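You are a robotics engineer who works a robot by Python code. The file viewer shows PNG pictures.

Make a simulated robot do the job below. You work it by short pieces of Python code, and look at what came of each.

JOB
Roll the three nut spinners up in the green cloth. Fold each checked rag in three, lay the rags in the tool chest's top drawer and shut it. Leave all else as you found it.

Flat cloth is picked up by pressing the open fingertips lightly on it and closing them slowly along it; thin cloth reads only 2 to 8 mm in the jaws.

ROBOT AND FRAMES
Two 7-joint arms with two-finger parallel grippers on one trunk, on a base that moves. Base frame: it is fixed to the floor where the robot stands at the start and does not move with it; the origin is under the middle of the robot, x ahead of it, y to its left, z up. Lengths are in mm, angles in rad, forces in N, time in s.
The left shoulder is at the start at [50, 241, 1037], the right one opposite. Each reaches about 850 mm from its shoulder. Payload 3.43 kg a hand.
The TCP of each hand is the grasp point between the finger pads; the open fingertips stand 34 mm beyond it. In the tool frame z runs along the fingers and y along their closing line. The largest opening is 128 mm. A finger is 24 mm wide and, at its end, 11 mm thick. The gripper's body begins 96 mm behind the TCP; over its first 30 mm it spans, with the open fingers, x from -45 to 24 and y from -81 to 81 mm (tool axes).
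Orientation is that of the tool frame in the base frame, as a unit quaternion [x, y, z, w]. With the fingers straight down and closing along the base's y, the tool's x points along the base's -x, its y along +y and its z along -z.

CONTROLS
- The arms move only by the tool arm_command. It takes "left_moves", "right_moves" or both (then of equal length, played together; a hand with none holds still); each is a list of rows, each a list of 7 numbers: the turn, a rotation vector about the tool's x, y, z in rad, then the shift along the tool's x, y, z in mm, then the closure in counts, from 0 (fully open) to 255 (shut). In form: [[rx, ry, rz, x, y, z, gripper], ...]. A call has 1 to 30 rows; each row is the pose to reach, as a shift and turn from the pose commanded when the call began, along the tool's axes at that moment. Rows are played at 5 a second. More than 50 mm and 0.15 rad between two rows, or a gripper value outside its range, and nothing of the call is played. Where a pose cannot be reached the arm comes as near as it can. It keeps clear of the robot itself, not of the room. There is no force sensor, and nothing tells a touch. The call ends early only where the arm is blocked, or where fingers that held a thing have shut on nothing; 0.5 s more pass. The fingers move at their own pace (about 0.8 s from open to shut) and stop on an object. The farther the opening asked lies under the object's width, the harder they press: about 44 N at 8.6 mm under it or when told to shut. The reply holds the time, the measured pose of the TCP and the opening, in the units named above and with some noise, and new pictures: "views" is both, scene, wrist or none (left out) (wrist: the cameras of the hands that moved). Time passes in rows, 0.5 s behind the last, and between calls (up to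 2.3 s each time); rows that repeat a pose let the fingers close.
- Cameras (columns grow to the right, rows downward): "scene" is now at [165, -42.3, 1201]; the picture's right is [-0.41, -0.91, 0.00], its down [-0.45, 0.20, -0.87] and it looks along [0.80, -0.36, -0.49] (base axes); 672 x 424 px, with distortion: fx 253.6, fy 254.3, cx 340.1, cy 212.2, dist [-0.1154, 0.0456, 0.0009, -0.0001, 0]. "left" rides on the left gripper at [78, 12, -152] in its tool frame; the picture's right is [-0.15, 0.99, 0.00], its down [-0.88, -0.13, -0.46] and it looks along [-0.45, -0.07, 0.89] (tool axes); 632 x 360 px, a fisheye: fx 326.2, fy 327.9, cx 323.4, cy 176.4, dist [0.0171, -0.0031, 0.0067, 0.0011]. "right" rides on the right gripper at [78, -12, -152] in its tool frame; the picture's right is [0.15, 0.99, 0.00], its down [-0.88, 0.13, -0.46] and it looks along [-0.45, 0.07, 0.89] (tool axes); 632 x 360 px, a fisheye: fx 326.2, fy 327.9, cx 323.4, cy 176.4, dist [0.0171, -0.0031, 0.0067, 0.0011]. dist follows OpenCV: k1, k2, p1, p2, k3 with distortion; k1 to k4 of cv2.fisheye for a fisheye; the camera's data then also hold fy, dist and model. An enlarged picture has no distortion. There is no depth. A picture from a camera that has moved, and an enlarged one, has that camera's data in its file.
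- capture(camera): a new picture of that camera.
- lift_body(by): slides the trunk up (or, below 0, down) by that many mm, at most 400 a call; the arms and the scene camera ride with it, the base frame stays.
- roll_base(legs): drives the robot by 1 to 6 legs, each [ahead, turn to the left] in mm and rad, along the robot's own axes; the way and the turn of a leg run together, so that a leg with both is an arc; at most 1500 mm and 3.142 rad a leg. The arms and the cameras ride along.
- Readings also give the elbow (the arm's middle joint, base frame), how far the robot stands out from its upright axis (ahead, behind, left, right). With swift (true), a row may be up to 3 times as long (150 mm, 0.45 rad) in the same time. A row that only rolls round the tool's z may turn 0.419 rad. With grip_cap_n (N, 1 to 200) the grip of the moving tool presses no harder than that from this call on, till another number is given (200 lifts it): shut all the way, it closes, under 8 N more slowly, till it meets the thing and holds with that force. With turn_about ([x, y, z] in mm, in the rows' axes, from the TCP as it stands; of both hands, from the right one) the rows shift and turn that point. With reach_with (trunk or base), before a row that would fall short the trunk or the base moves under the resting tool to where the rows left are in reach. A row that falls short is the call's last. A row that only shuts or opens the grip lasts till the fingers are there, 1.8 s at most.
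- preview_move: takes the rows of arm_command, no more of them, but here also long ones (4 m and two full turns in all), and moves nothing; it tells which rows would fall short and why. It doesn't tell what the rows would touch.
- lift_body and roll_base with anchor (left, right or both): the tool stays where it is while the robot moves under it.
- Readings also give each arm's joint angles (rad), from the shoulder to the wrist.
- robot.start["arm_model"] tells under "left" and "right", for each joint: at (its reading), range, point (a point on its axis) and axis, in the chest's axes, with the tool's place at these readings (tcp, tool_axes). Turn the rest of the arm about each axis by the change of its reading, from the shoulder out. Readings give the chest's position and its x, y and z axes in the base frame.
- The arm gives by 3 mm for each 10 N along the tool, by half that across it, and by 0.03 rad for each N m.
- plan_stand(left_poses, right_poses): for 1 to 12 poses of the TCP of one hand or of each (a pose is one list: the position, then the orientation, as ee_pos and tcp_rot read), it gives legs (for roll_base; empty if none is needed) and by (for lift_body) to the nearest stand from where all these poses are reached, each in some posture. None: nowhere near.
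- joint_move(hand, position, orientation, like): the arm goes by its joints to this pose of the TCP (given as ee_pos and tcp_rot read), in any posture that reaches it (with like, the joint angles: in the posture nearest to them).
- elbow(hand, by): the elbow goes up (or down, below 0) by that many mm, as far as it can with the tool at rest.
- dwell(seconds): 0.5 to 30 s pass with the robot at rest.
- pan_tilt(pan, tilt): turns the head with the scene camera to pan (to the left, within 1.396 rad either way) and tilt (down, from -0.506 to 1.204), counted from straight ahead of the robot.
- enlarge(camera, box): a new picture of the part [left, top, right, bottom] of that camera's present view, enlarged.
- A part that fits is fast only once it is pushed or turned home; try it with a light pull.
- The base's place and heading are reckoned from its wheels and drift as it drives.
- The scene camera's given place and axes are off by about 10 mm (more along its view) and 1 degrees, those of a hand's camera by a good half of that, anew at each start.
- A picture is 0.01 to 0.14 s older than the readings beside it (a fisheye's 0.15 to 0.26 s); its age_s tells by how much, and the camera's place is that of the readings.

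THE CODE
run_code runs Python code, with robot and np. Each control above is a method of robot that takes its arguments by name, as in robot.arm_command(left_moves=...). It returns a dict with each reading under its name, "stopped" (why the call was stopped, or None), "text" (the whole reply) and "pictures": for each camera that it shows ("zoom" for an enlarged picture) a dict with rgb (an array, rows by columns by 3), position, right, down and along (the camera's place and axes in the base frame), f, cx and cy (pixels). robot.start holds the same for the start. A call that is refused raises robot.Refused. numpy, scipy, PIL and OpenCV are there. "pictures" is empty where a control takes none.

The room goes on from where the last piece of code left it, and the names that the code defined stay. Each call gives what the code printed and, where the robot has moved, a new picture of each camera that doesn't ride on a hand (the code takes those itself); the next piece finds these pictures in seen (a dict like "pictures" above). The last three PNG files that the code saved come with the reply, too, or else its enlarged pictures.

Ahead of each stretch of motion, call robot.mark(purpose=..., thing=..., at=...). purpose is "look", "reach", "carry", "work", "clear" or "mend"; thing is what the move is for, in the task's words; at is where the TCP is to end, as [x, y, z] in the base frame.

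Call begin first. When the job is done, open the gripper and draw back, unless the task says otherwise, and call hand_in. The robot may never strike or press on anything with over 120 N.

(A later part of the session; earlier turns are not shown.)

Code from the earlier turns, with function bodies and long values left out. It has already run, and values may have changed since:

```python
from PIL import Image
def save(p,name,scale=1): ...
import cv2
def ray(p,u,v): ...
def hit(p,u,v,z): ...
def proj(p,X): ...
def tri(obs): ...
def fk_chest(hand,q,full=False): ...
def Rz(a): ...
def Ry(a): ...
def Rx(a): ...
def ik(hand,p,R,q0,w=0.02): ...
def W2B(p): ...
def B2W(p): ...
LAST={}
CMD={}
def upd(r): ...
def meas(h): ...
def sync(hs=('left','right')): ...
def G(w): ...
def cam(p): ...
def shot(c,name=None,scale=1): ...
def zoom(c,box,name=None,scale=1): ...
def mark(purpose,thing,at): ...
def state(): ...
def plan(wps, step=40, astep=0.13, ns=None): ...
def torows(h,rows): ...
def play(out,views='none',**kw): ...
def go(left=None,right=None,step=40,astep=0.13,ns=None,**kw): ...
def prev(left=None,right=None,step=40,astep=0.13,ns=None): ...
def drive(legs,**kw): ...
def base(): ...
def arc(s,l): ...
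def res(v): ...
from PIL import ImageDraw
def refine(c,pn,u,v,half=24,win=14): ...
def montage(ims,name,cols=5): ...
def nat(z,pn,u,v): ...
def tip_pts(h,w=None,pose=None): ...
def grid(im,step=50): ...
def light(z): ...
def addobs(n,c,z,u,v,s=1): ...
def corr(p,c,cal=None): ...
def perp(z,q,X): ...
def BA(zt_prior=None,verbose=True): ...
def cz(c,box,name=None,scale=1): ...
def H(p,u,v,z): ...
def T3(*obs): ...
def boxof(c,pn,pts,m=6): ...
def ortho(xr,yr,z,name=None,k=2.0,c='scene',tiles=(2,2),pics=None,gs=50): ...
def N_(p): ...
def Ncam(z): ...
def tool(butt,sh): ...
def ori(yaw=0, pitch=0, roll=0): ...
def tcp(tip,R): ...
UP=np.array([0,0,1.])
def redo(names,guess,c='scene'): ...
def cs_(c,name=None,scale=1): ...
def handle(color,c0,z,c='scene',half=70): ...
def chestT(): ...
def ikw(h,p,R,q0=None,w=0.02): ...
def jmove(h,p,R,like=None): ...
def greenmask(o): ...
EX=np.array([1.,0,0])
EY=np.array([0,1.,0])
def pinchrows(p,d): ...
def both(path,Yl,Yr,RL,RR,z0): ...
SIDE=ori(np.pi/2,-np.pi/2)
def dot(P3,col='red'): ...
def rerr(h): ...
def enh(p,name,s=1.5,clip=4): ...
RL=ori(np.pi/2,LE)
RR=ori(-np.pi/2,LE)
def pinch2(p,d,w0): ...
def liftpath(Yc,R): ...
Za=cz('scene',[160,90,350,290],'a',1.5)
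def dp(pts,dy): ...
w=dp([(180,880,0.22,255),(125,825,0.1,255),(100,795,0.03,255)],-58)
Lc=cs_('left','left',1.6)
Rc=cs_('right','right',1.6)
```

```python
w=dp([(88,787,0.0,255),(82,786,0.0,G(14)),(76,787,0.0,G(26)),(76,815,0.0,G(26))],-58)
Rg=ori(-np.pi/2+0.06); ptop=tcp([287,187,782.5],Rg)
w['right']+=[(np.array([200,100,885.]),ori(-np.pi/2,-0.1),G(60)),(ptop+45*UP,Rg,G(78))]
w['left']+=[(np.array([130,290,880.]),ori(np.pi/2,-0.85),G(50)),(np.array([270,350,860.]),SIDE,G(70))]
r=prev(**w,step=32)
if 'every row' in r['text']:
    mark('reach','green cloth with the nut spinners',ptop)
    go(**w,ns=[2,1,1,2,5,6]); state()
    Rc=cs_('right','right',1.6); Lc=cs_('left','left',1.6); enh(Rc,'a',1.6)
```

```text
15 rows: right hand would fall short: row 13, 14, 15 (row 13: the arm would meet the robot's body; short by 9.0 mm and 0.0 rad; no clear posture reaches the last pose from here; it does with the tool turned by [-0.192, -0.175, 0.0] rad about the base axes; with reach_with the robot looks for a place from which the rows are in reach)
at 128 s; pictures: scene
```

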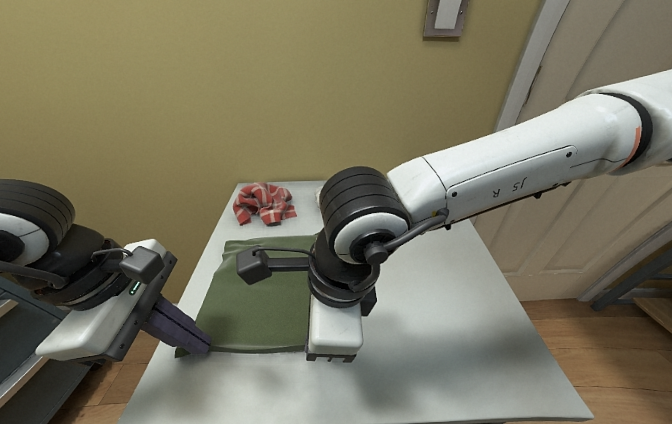

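```python
w=dp([(88,787,0.0,255),(82,786,0.0,G(14)),(76,787,0.0,G(26)),(76,815,0.0,G(26))],-58)
Rg=ori(np.pi/2+0.06); ptop=tcp([287,187,782.5],Rg)
w['left']+=[(np.array([190,215,875.]),ori(np.pi/2,-0.1),G(60)),(ptop+45*UP,Rg,G(78))]
w['right']+=[(np.array([110,-60,885.]),ori(-1.1,-0.1),G(30)),(np.array([150,-220,910.]),ori(-0.5),G(30))]
r=prev(**w,step=32)
if 'every row' in r['text']:
    mark('reach','green cloth with the nut spinners',ptop)
    go(**w,ns=[2,1,1,2,4,5]); state()
    Lc=cs_('left','left',1.6); enh(Lc,'a',1.6)
```

```text
14 rows: every row is in reach
NOTE ["left joints allow a turn about the tool's z of: [2.269, -3.665]", "right joints allow a turn about the tool's z of: [4.712, -1.396]"]
left [287.06 187.06 861.6 ] cmd-d [0.06 0.06 0.1 ] rot err 0.004 w 77.5 q [1.744, 0.611, -1.632, 1.524, -1.431, 1.616, -0.595] elb [  89.  412. 1082.]
right [ 148.94 -219.91  909.3 ] cmd-d [-1.06  0.09 -0.7 ] rot err 0.003 w 28.9 q [1.955, 0.984, -1.642, 2.093, -1.264, 1.679, -1.529] elb [   1. -479. 1107.]
robot [-221.75    7.77] hd -0.003 chest [-223.58    9.89 1037.4 ] t 131.7 stopped None
at 132 s; pictures: scene, left.png, a.png
```

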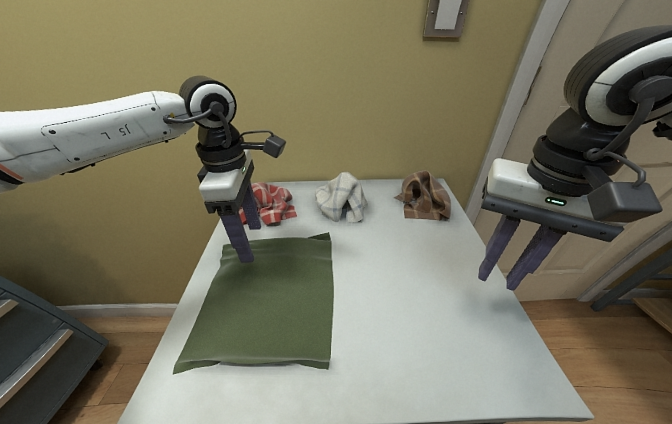

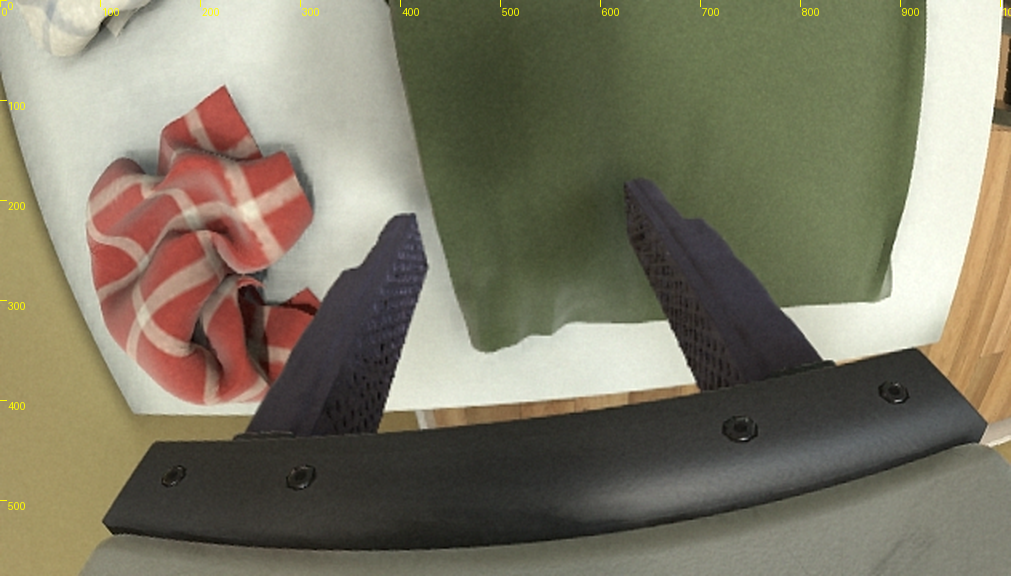

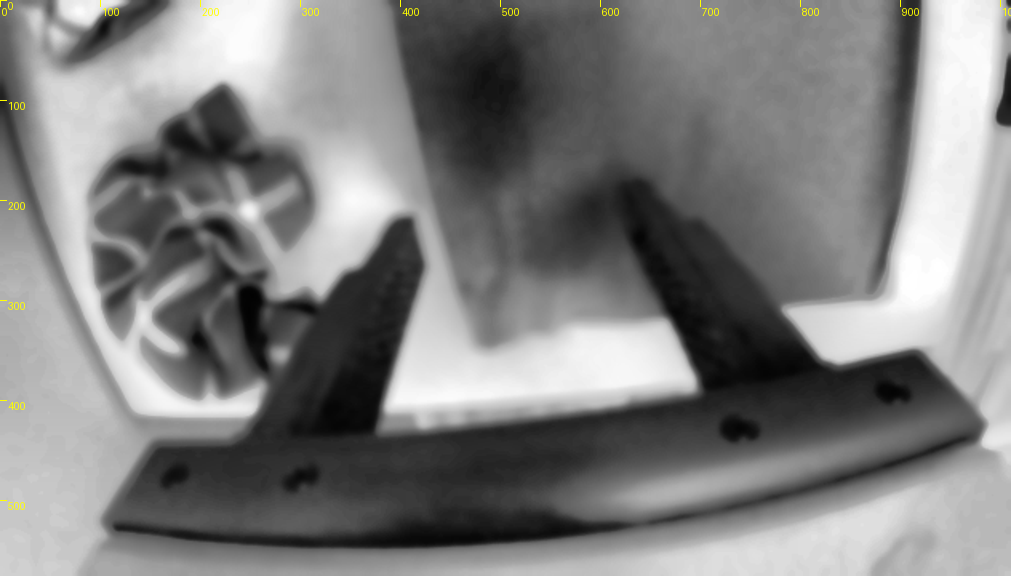

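```python
Za=cz('scene',[205,220,345,290],'a',1.5); Zb=cz('left',[240,120,420,240],'b',1.5); enh(Za,'c',1.5)
```

```text
at 132 s; pictures: a.png, b.png, c.png
```

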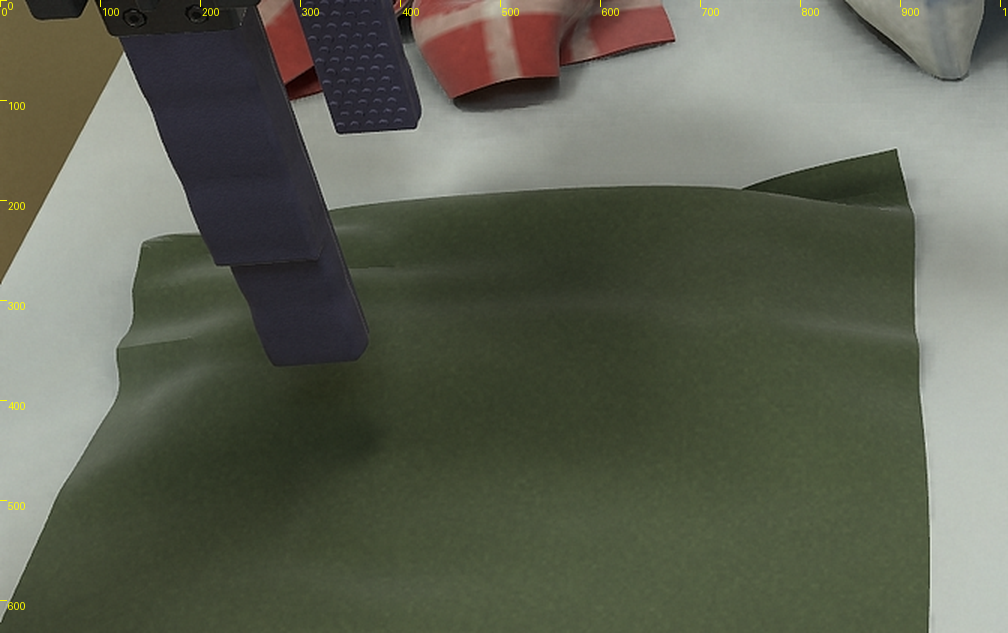

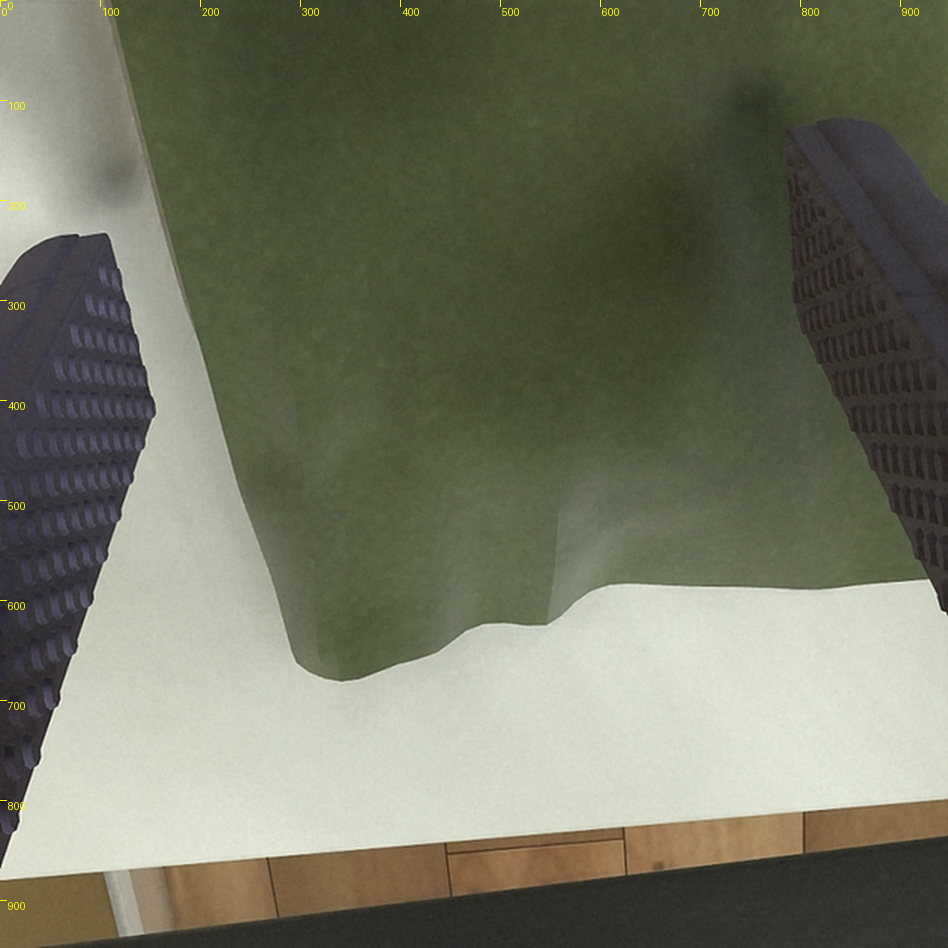

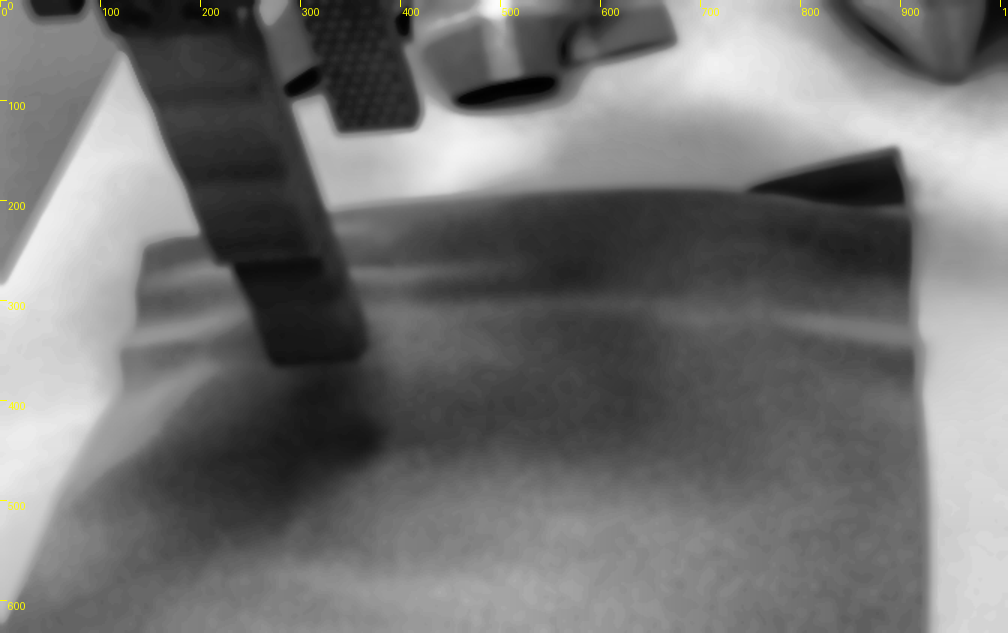

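```python
print(T3((Za,118,348),(Zb,548,624)),T3((Za,143,242),(Zb,318,676)))
for z in(785,795,805): print(z,H(Zb,108,0,z),H(Zb,190,310,z),H(Za,450,197,z),H(Za,650,185,z),H(Za,897,149,z))
S=cs_('scene',None,1); print(H(S,173,374,781),H(S,329,369,781))
```

```text
(array([278.75, 261.21, 791.31]), [0.8, 0.8]) (array([315.17, 264.05, 797.07]), [0.5, 0.5])
785 [331.3  161.24 785.  ] [327.58 206.6  785.  ] [342.89 178.68 785.  ] [346.   114.98 785.  ] [359.88  35.15 785.  ]
795 [329.19 159.19 795.  ] [325.64 202.53 795.  ] [332.81 174.76 795.  ] [335.84 112.64 795.  ] [349.38  34.79 795.  ]
805 [327.08 157.14 805.  ] [323.69 198.46 805.  ] [322.73 170.83 805.  ] [325.68 110.3  805.  ] [338.87  34.44 805.  ]
[ 66.79 267.27 781.  ] [ 71.64  35.25 781.  ]
at 132 s; pictures: none, as the robot has not moved
```

```python
ptop=tcp([291,188,782.6],Rg); pt2=tcp([287,188,782.6],Rg)
go(left=[(ptop+14*UP,None,G(83)),(ptop,None),(ptop-1*EX,None,G(72)),(ptop-3*EX,None,G(62)),(pt2,None,G(54)),(None,None,255),(None,None,255)],ns=[2,2,1,1,1,1,1],grip_cap_n=35); state()
Lc=cs_('left','left',1.6); Za=cz('scene',[190,215,345,300],'a',1.5)
```

```text
NOTE ["left joints allow a turn about the tool's z of: [2.269, -3.84]"]
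left [286.81 187.54 818.1 ] cmd-d [-0.19 -0.46  1.5 ] rot err 0.006 w 44.8 q [1.667, 0.618, -1.66, 1.538, -1.485, 1.543, -0.593] elb [  91.  413. 1061.]
right [ 149.65 -219.94  909.4 ] cmd-d [-0.35  0.06 -0.6 ] rot err 0.002 w 28.9 q [1.955, 0.981, -1.644, 2.089, -1.265, 1.679, -1.527] elb [   1. -479. 1107.]
robot [-221.75    7.77] hd -0.004 chest [-223.86    9.66 1037.4 ] t 134.7 stopped None
at 135 s; pictures: scene, left.png, a.png
```

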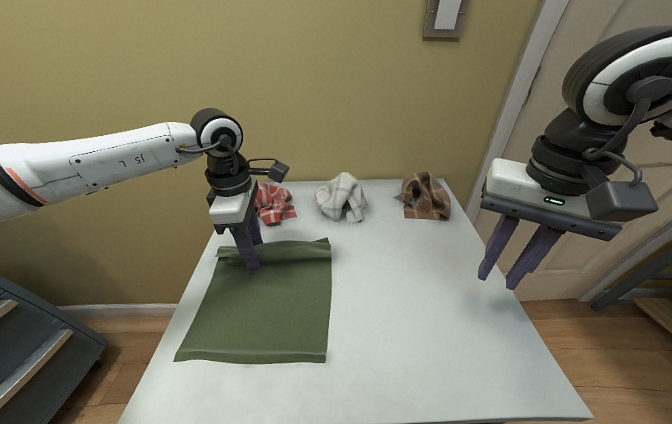

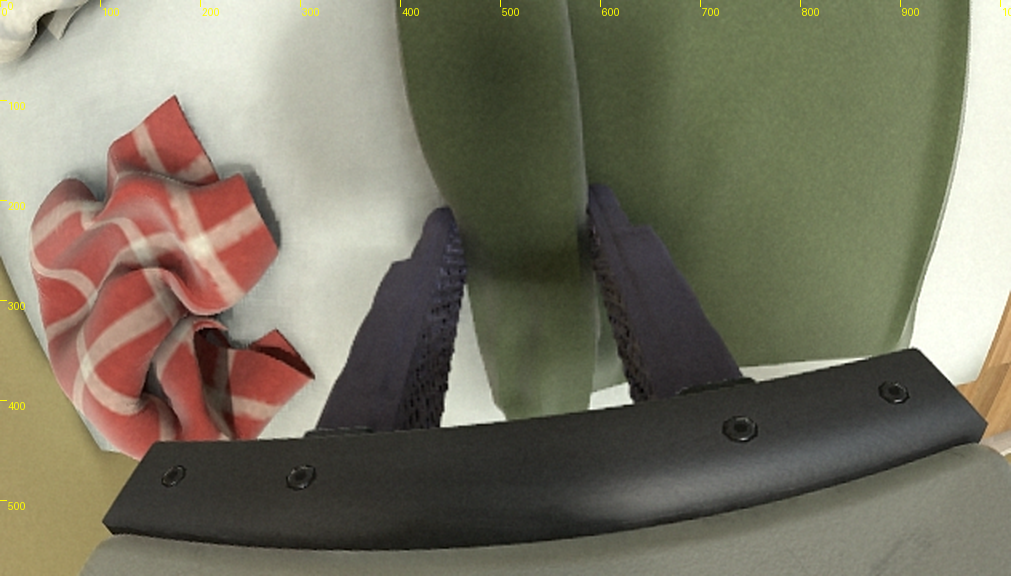

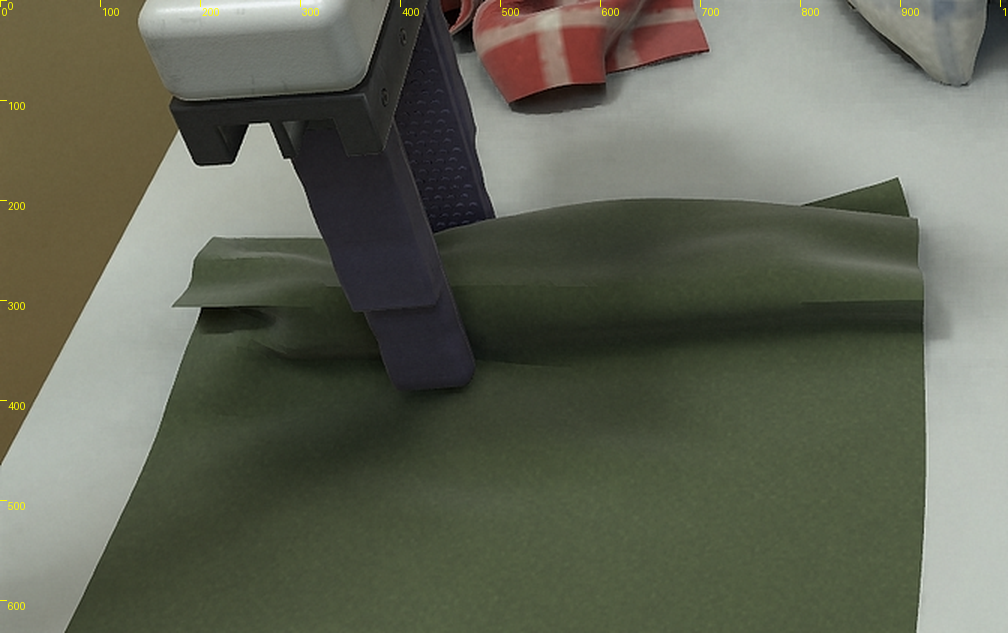

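```python
R90=ori(np.pi/2)
def bp(pts,Yc): return [(tcp([x,Yc,z],Ry(-t)@R90),Ry(-t)@R90) for x,z,t in pts]
up=bp([(288,795,0),(298,845,0.03),(325,925,0.12),(346,985,0.2)],188)
dn=bp([(336,958,0.18),(262,890,0.1),(180,812,0),(150,792,0),(146,785.2,0)],188)
r=prev(left=up+dn,step=30)
if 'every row' in r['text']:
    mark('work','green cloth with the nut spinners',dn[-1][0])
    go(left=up,step=[8,20,30,25]); state()
    Lc=cs_('left','left',1.6); Za=cz('scene',[160,110,350,330],'a',1.3)
```

```text
21 rows: every row is in reach
NOTE ["left joints allow a turn about the tool's z of: [2.269, -3.665]", 'stopped in row 5 (left hand): the held thing left the tool; the commanded pose is now the measured one']
STOPPED stopped in row 5 (left hand): the held thing left the tool; the commanded pose is now the measured one
left [292.7  187.95 858.7 ] cmd-d [0. 0. 0.] rot err 0.000 w 28.9 q [1.752, 0.613, -1.653, 1.525, -1.442, 1.587, -0.66] elb [  88.  412. 1083.]
right [ 149.95 -219.91  909.6 ] cmd-d [-0.05  0.09 -0.4 ] rot err 0.005 w 28.9 q [1.983, 0.981, -1.674, 2.087, -1.257, 1.667, -1.532] elb [  -0. -478. 1111.]
robot [-221.74    7.67] hd -0.004 chest [-223.66    9.68 1036.7 ] t 136.2 stopped stopped in row 5 (left hand): the held thing left the tool; the commanded pose is now the measured one
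at 137 s; pictures: scene, left.png, a.png
```

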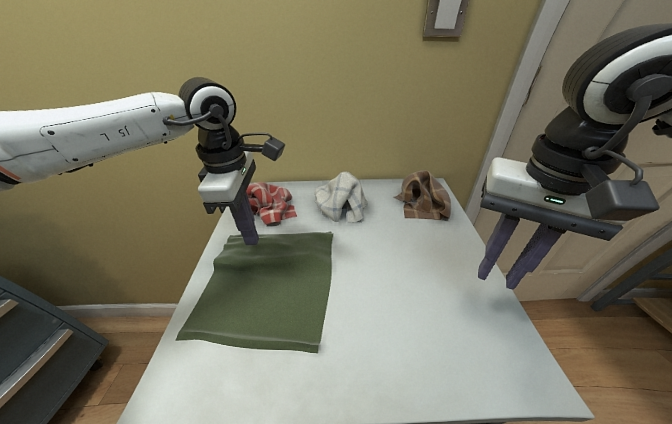

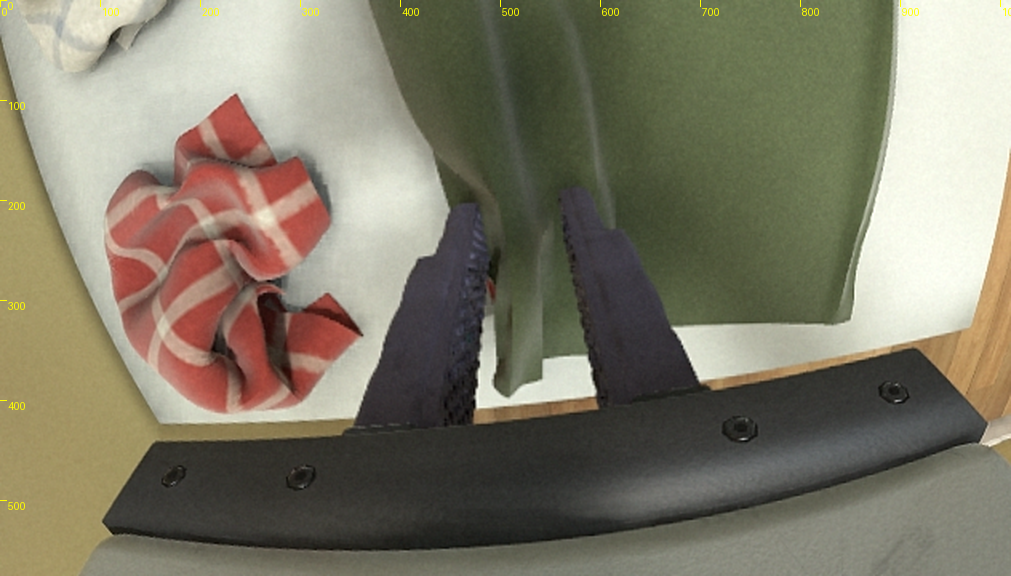

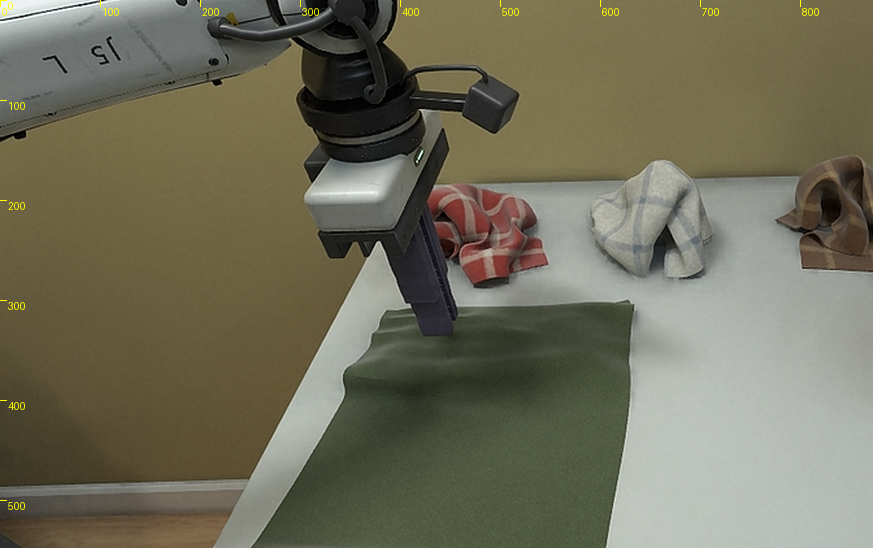

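```python
Lc=cs_('left','left',1.6); Za=cz('scene',[170,210,345,360],'a',1.5); Rc=cs_('right','right',1.6)
```

```text
at 137 s; pictures: left.png, a.png, right.png
```

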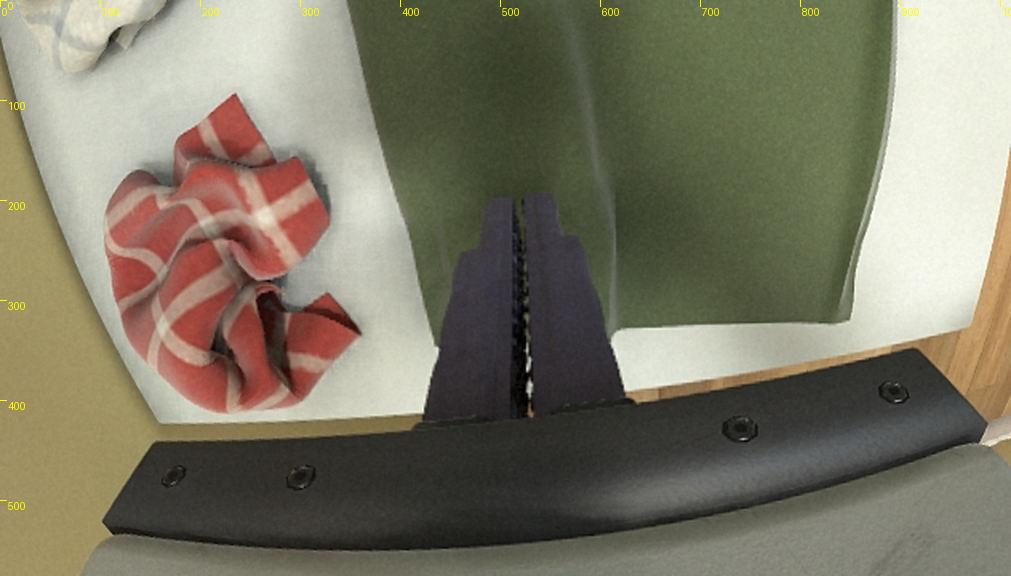

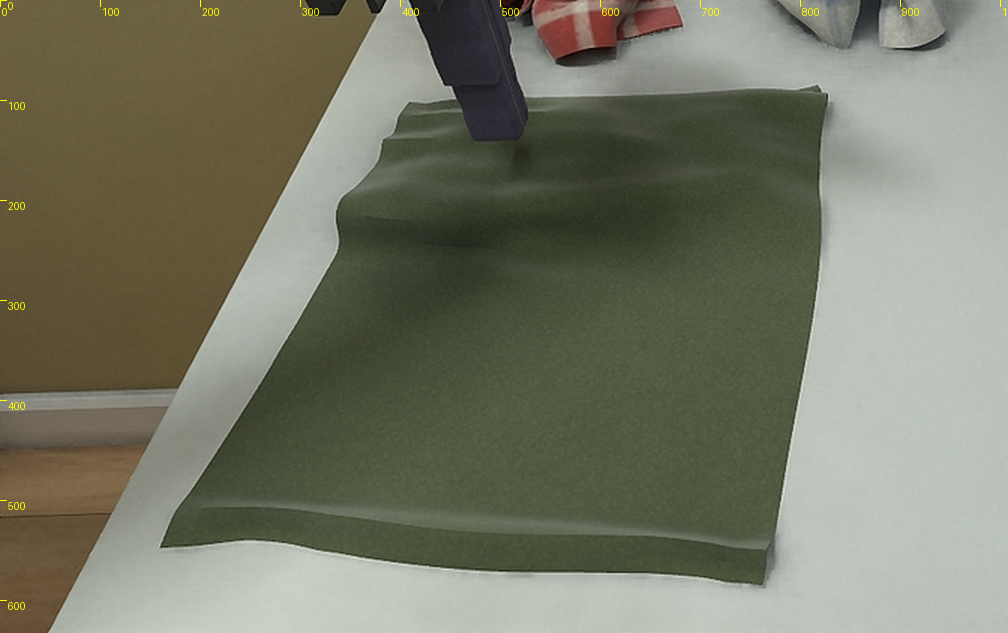

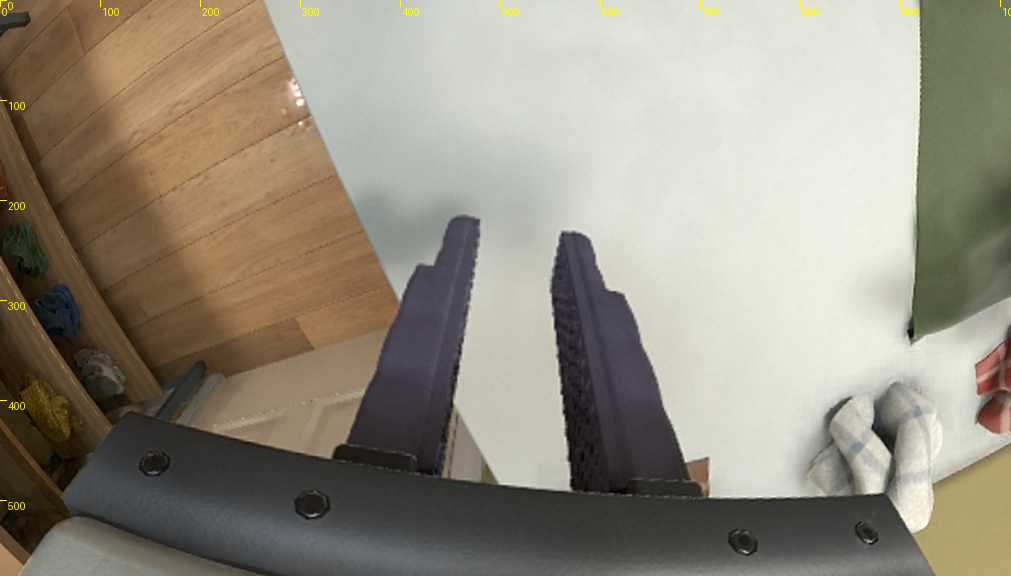

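```python
print(H(Lc,490,293,790),H(Lc,490,293,783))
for uv in((350,0),(400,200),(437,345),(570,0),(605,180),(615,325)): print(uv,H(Lc,*uv,797))
print(H(Za,160,547,781),H(Za,765,585,781),H(Za,409,103,795),H(Za,828,94,795))
o=ortho((200,370),(20,300),798,None,4)
g=cv2.GaussianBlur(o[...,1].astype(np.float32),(0,0),3); m=greenmask(o); lo,hi=np.percentile(g[m],[2,99.7]); im=Image.fromarray(np.clip((g-lo)/(hi-lo)*255,0,255).astype(np.uint8)).convert('RGB')
dr=ImageDraw.Draw(im)
for x in range(200,371,10): dr.text((2,(370-x)*4-5),str(x),fill='red'); dr.line([24,(370-x)*4,34,(370-x)*4],fill='red')
for y in range(20,301,20): dr.text(((300-y)*4,2),str(y),fill='red')
im.save('c.png')
Zr=cz('right',[545,100,632,230],'b',1.3)
```

```text
[317.17 233.9  790.  ] [318.32 237.7  783.  ]
(350, 0) [348.9   93.14 797.  ]
(400, 200) [346.66 179.73 797.  ]
(437, 345) [347.27 255.25 797.  ]
(570, 0) [264.45 109.44 797.  ]
(605, 180) [259.11 183.92 797.  ]
(615, 325) [259.88 255.85 797.  ]
[116.34 286.16 781.  ] [ 94.74  51.43 781.  ] [345.59 257.58 795.  ] [344.12  24.66 795.  ]
at 137 s; pictures: c.png, b.png
```

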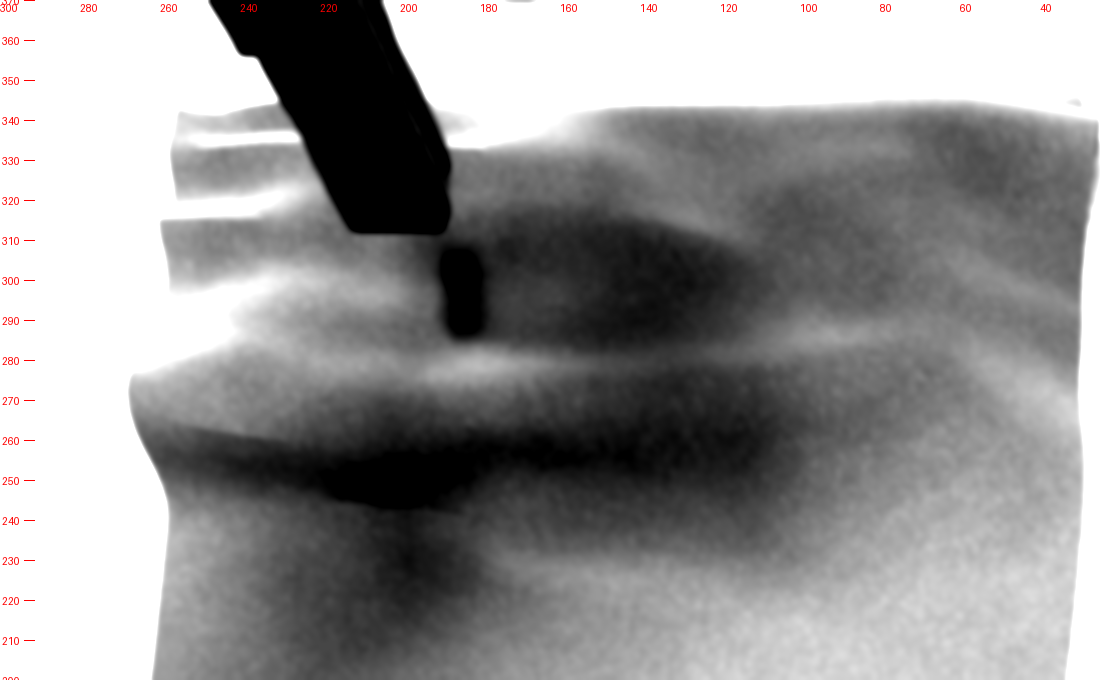

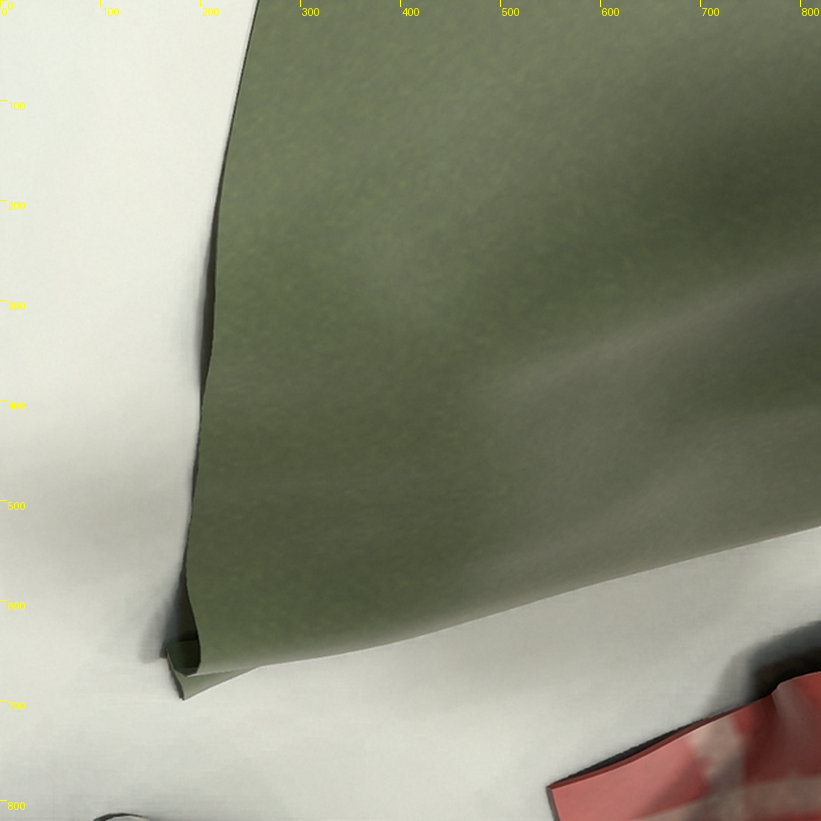

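```python
ptop=tcp([305,185,782.4],R90); pt2=tcp([290,185,782.4],R90)
mark('mend','green cloth with the nut spinners',pt2)
CMD['left']=(CMD['left'][0],CMD['left'][1],G(92))
go(left=[(ptop+42*UP,R90,G(92)),(ptop+14*UP,None),(ptop,None)],ns=[4,2,3]); state()
Lc=cs_('left','left',1.6)
```

```text
NOTE ["left joints allow a turn about the tool's z of: [2.269, -3.665]"]
left [305.25 185.25 816.6 ] cmd-d [0.25 0.25 0.2 ] rot err 0.002 w 92.3 q [1.674, 0.574, -1.677, 1.45, -1.478, 1.531, -0.698] elb [  97.  402. 1063.]
right [ 149.94 -219.81  909.6 ] cmd-d [-0.06  0.19 -0.4 ] rot err 0.002 w 28.9 q [1.983, 0.979, -1.672, 2.087, -1.255, 1.667, -1.532] elb [  -0. -478. 1111.]
robot [-221.75    7.77] hd -0.004 chest [-223.67    9.78 1036.8 ] t 139.2 stopped None
at 139 s; pictures: scene, left.png
```

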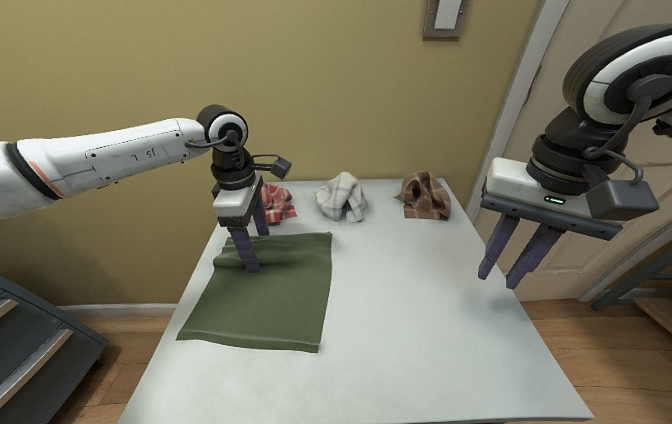

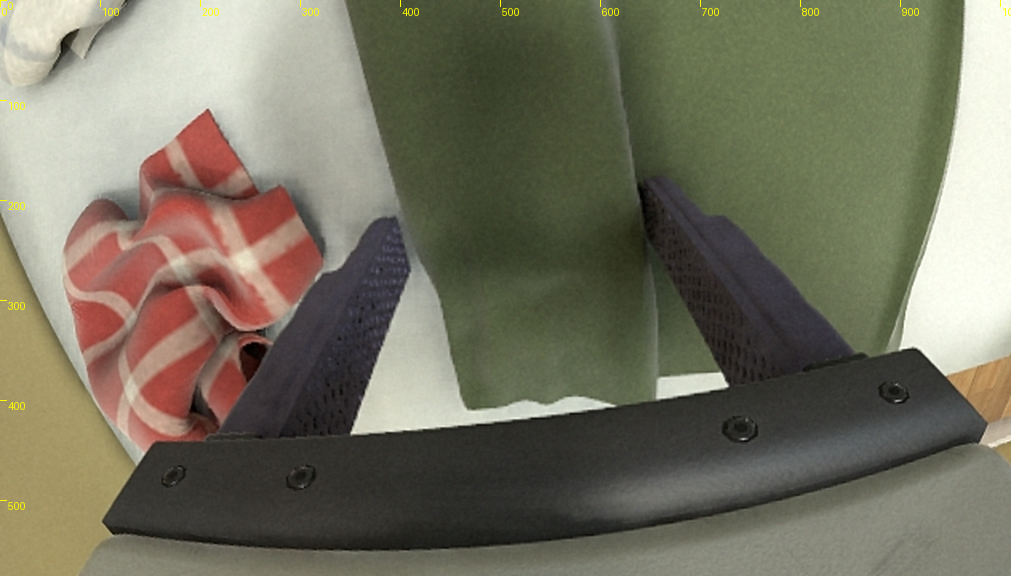

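```python
wl=[(tcp([260+w/2+k,185,782.4],R90),None,G(w)) for w,k in((82,0),(72,1),(63,2),(55,3))]+[(tcp([288,185,782.4],R90),None,255),(None,None,255)]
go(left=wl,ns=[1]*6,grip_cap_n=20); state()
Lc=cs_('left','left',1.6); Za=cz('scene',[190,215,345,300],'a',1.5)
```

```text
NOTE ["left joints allow a turn about the tool's z of: [2.269, -3.665]"]
left [288.19 184.97 816.4 ] cmd-d [ 0.19 -0.03  0.  ] rot err 0.005 w 65.0 q [1.677, 0.613, -1.676, 1.541, -1.485, 1.527, -0.644] elb [  91.  412. 1063.]
right [ 149.94 -219.81  909.6 ] cmd-d [-0.06  0.19 -0.4 ] rot err 0.002 w 28.9 q [1.983, 0.979, -1.672, 2.087, -1.255, 1.667, -1.532] elb [  -0. -478. 1111.]
robot [-221.75    7.77] hd -0.004 chest [-223.67    9.78 1036.8 ] t 140.9 stopped None
at 141 s; pictures: scene, left.png, a.png
```

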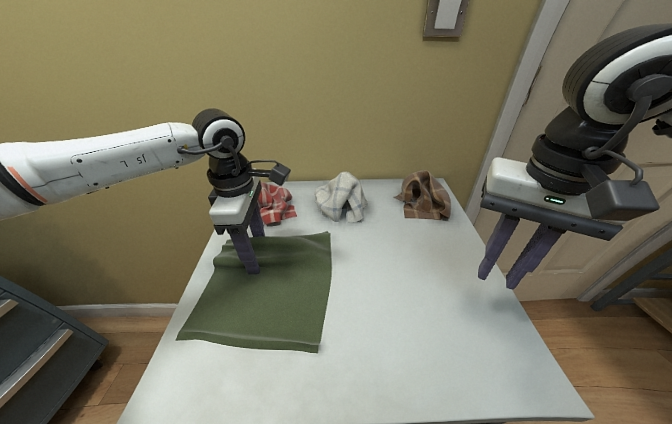

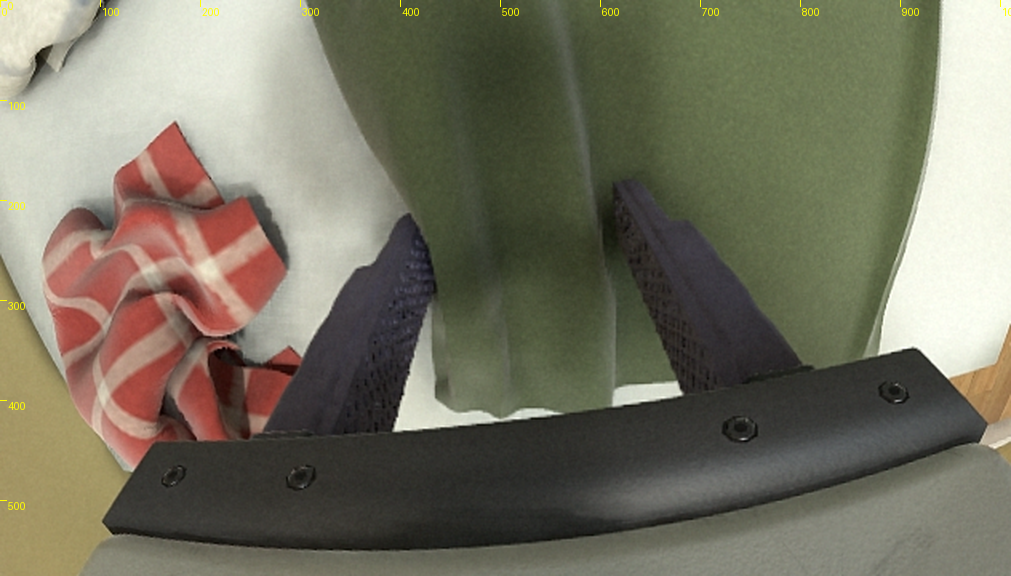

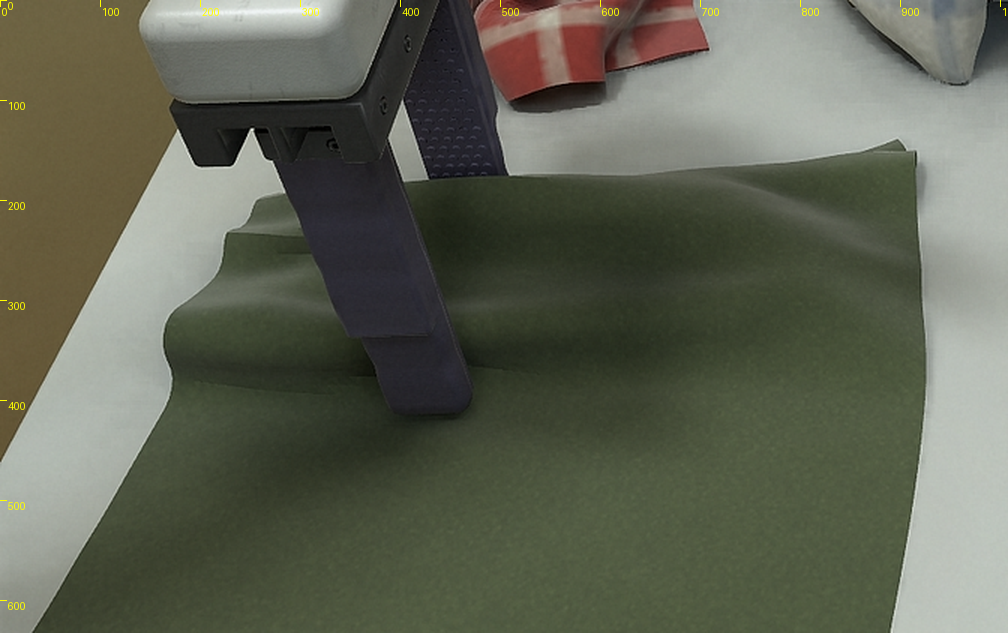

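```python
r=robot.dwell(seconds=0.5); upd(r); state()
Lc=cs_('left','left',1.6); Za=cz('scene',[190,215,345,300],'a',1.5)
```

```text
left [288.1  184.86 816.5 ] cmd-d [ 0.1  -0.14  0.1 ] rot err 0.005 w 53.2 q [1.677, 0.613, -1.676, 1.541, -1.485, 1.527, -0.644] elb [  91.  412. 1063.]
right [ 149.94 -219.81  909.6 ] cmd-d [-0.06  0.19 -0.4 ] rot err 0.002 w 28.9 q [1.983, 0.979, -1.672, 2.087, -1.255, 1.667, -1.532] elb [  -0. -478. 1111.]
robot [-221.75    7.77] hd -0.004 chest [-223.67    9.78 1036.7 ] t 141.5 stopped None
at 142 s; pictures: scene, left.png, a.png
```

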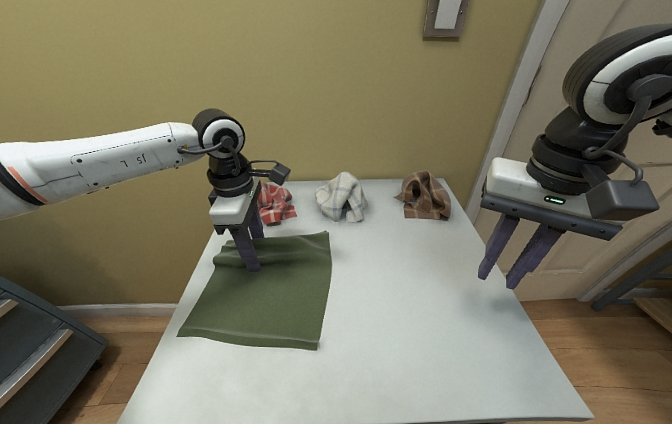

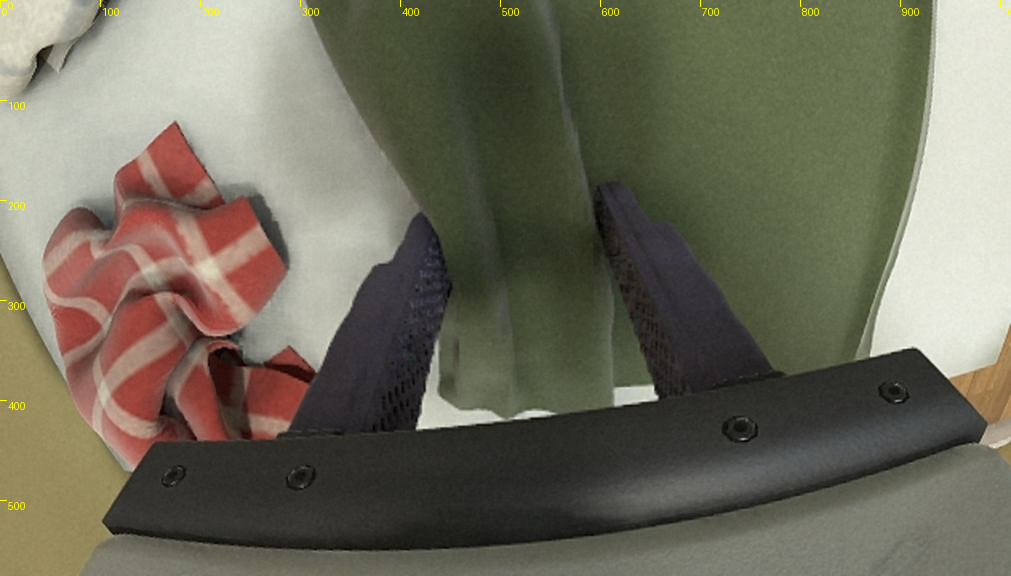

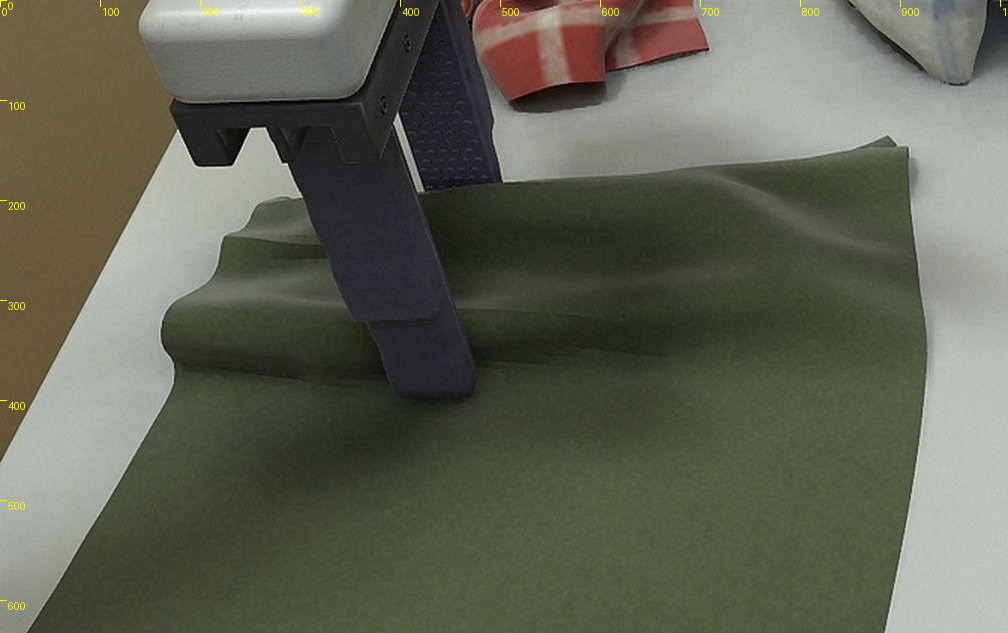

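```python
r=robot.dwell(seconds=0.8); upd(r); state()
Lc=cs_('left','left',1.6); Za=cz('scene',[190,215,345,300],'a',1.5)
```

```text
left [288.1  184.86 816.8 ] cmd-d [ 0.1  -0.14  0.4 ] rot err 0.003 w 47.1 q [1.677, 0.613, -1.676, 1.541, -1.484, 1.529, -0.644] elb [  91.  412. 1063.]
right [ 149.94 -219.81  909.6 ] cmd-d [-0.06  0.19 -0.4 ] rot err 0.002 w 28.9 q [1.983, 0.979, -1.672, 2.087, -1.255, 1.667, -1.532] elb [  -0. -478. 1111.]
robot [-221.75    7.77] hd -0.004 chest [-223.67    9.78 1036.7 ] t 142.4 stopped None
at 143 s; pictures: scene, left.png, a.png
```

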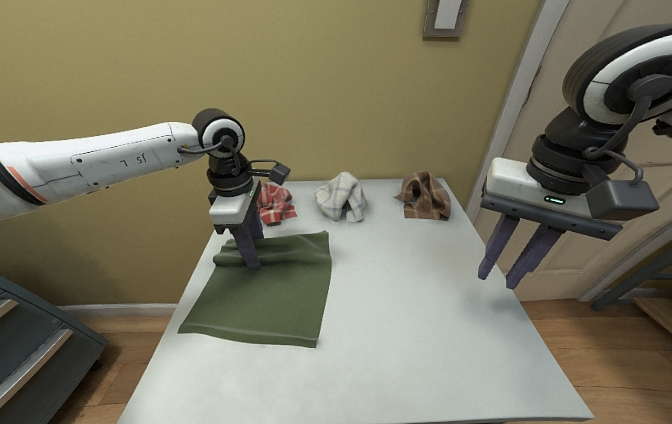

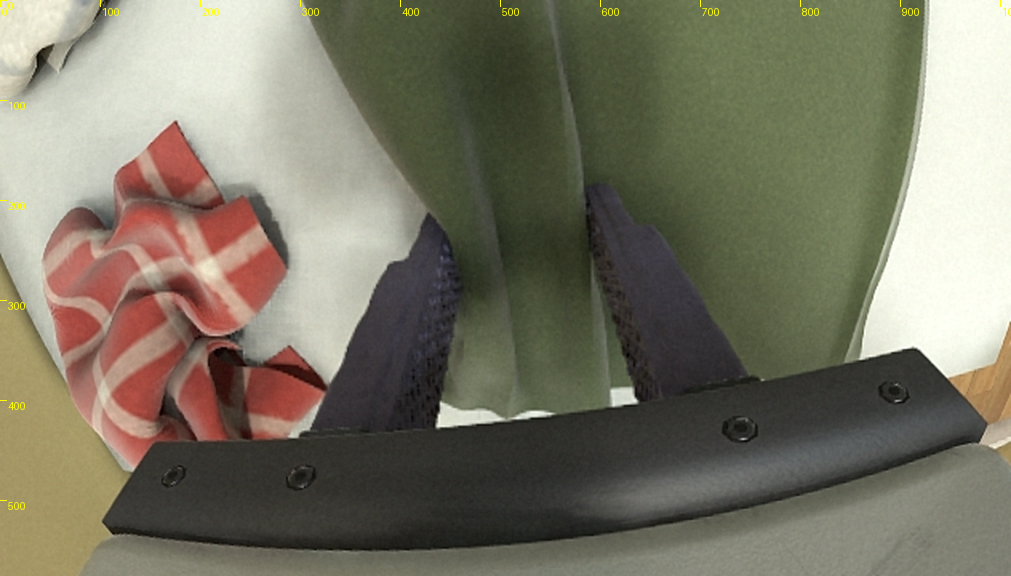

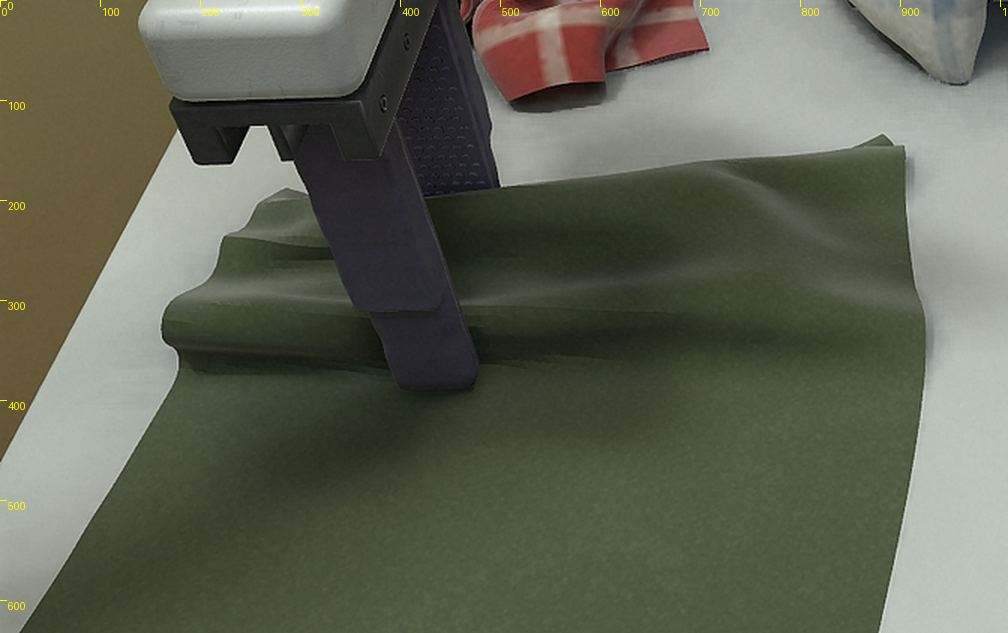

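```python
p0=CMD['left'][0]
mark('carry','green cloth with the nut spinners',p0+35*EY)
go(left=[(p0+np.array([0,8,0.3]),None),(p0+np.array([0,35,0.3]),None)],ns=[2,3]); print(LAST['left_gripper_width'])
p1=CMD['left'][0]
mark('reach','green cloth with the nut spinners',[288,232,795])
go(left=[(p1,None,G(58)),(p1+np.array([0,4,34]),None,G(58)),(np.array([288,285,858.]),ori(np.pi/2,-0.8)),(np.array([288,325,822.]),SIDE,G(60))],ns=[1,3,None,None],grip_cap_n=200); state()
Lc=cs_('left','left',1.6); Za=cz('scene',[170,210,345,360],'a',1.5); Zb=cz('left',[255,90,395,230],'b',1.4)
```

```text
NOTE ["left joints allow a turn about the tool's z of: [2.269, -3.665]"]
47.1
NOTE ["left joints allow a turn about the tool's z of: [1.047, -5.061]"]
left [288.49 325.26 822.4 ] cmd-d [0.49 0.26 0.4 ] rot err 0.004 w 61.2 q [1.019, 0.822, -1.213, 0.583, -0.25, 1.829, -1.922] elb [ 22. 465. 925.]
right [ 150.04 -219.8   909.6 ] cmd-d [ 0.04  0.2  -0.4 ] rot err 0.002 w 28.9 q [1.981, 0.979, -1.674, 2.087, -1.257, 1.667, -1.532] elb [  -0. -478. 1111.]
robot [-221.75    7.77] hd -0.004 chest [-223.57    9.79 1036.9 ] t 148.5 stopped None
at 149 s; pictures: scene, left.png, a.png, b.png
```

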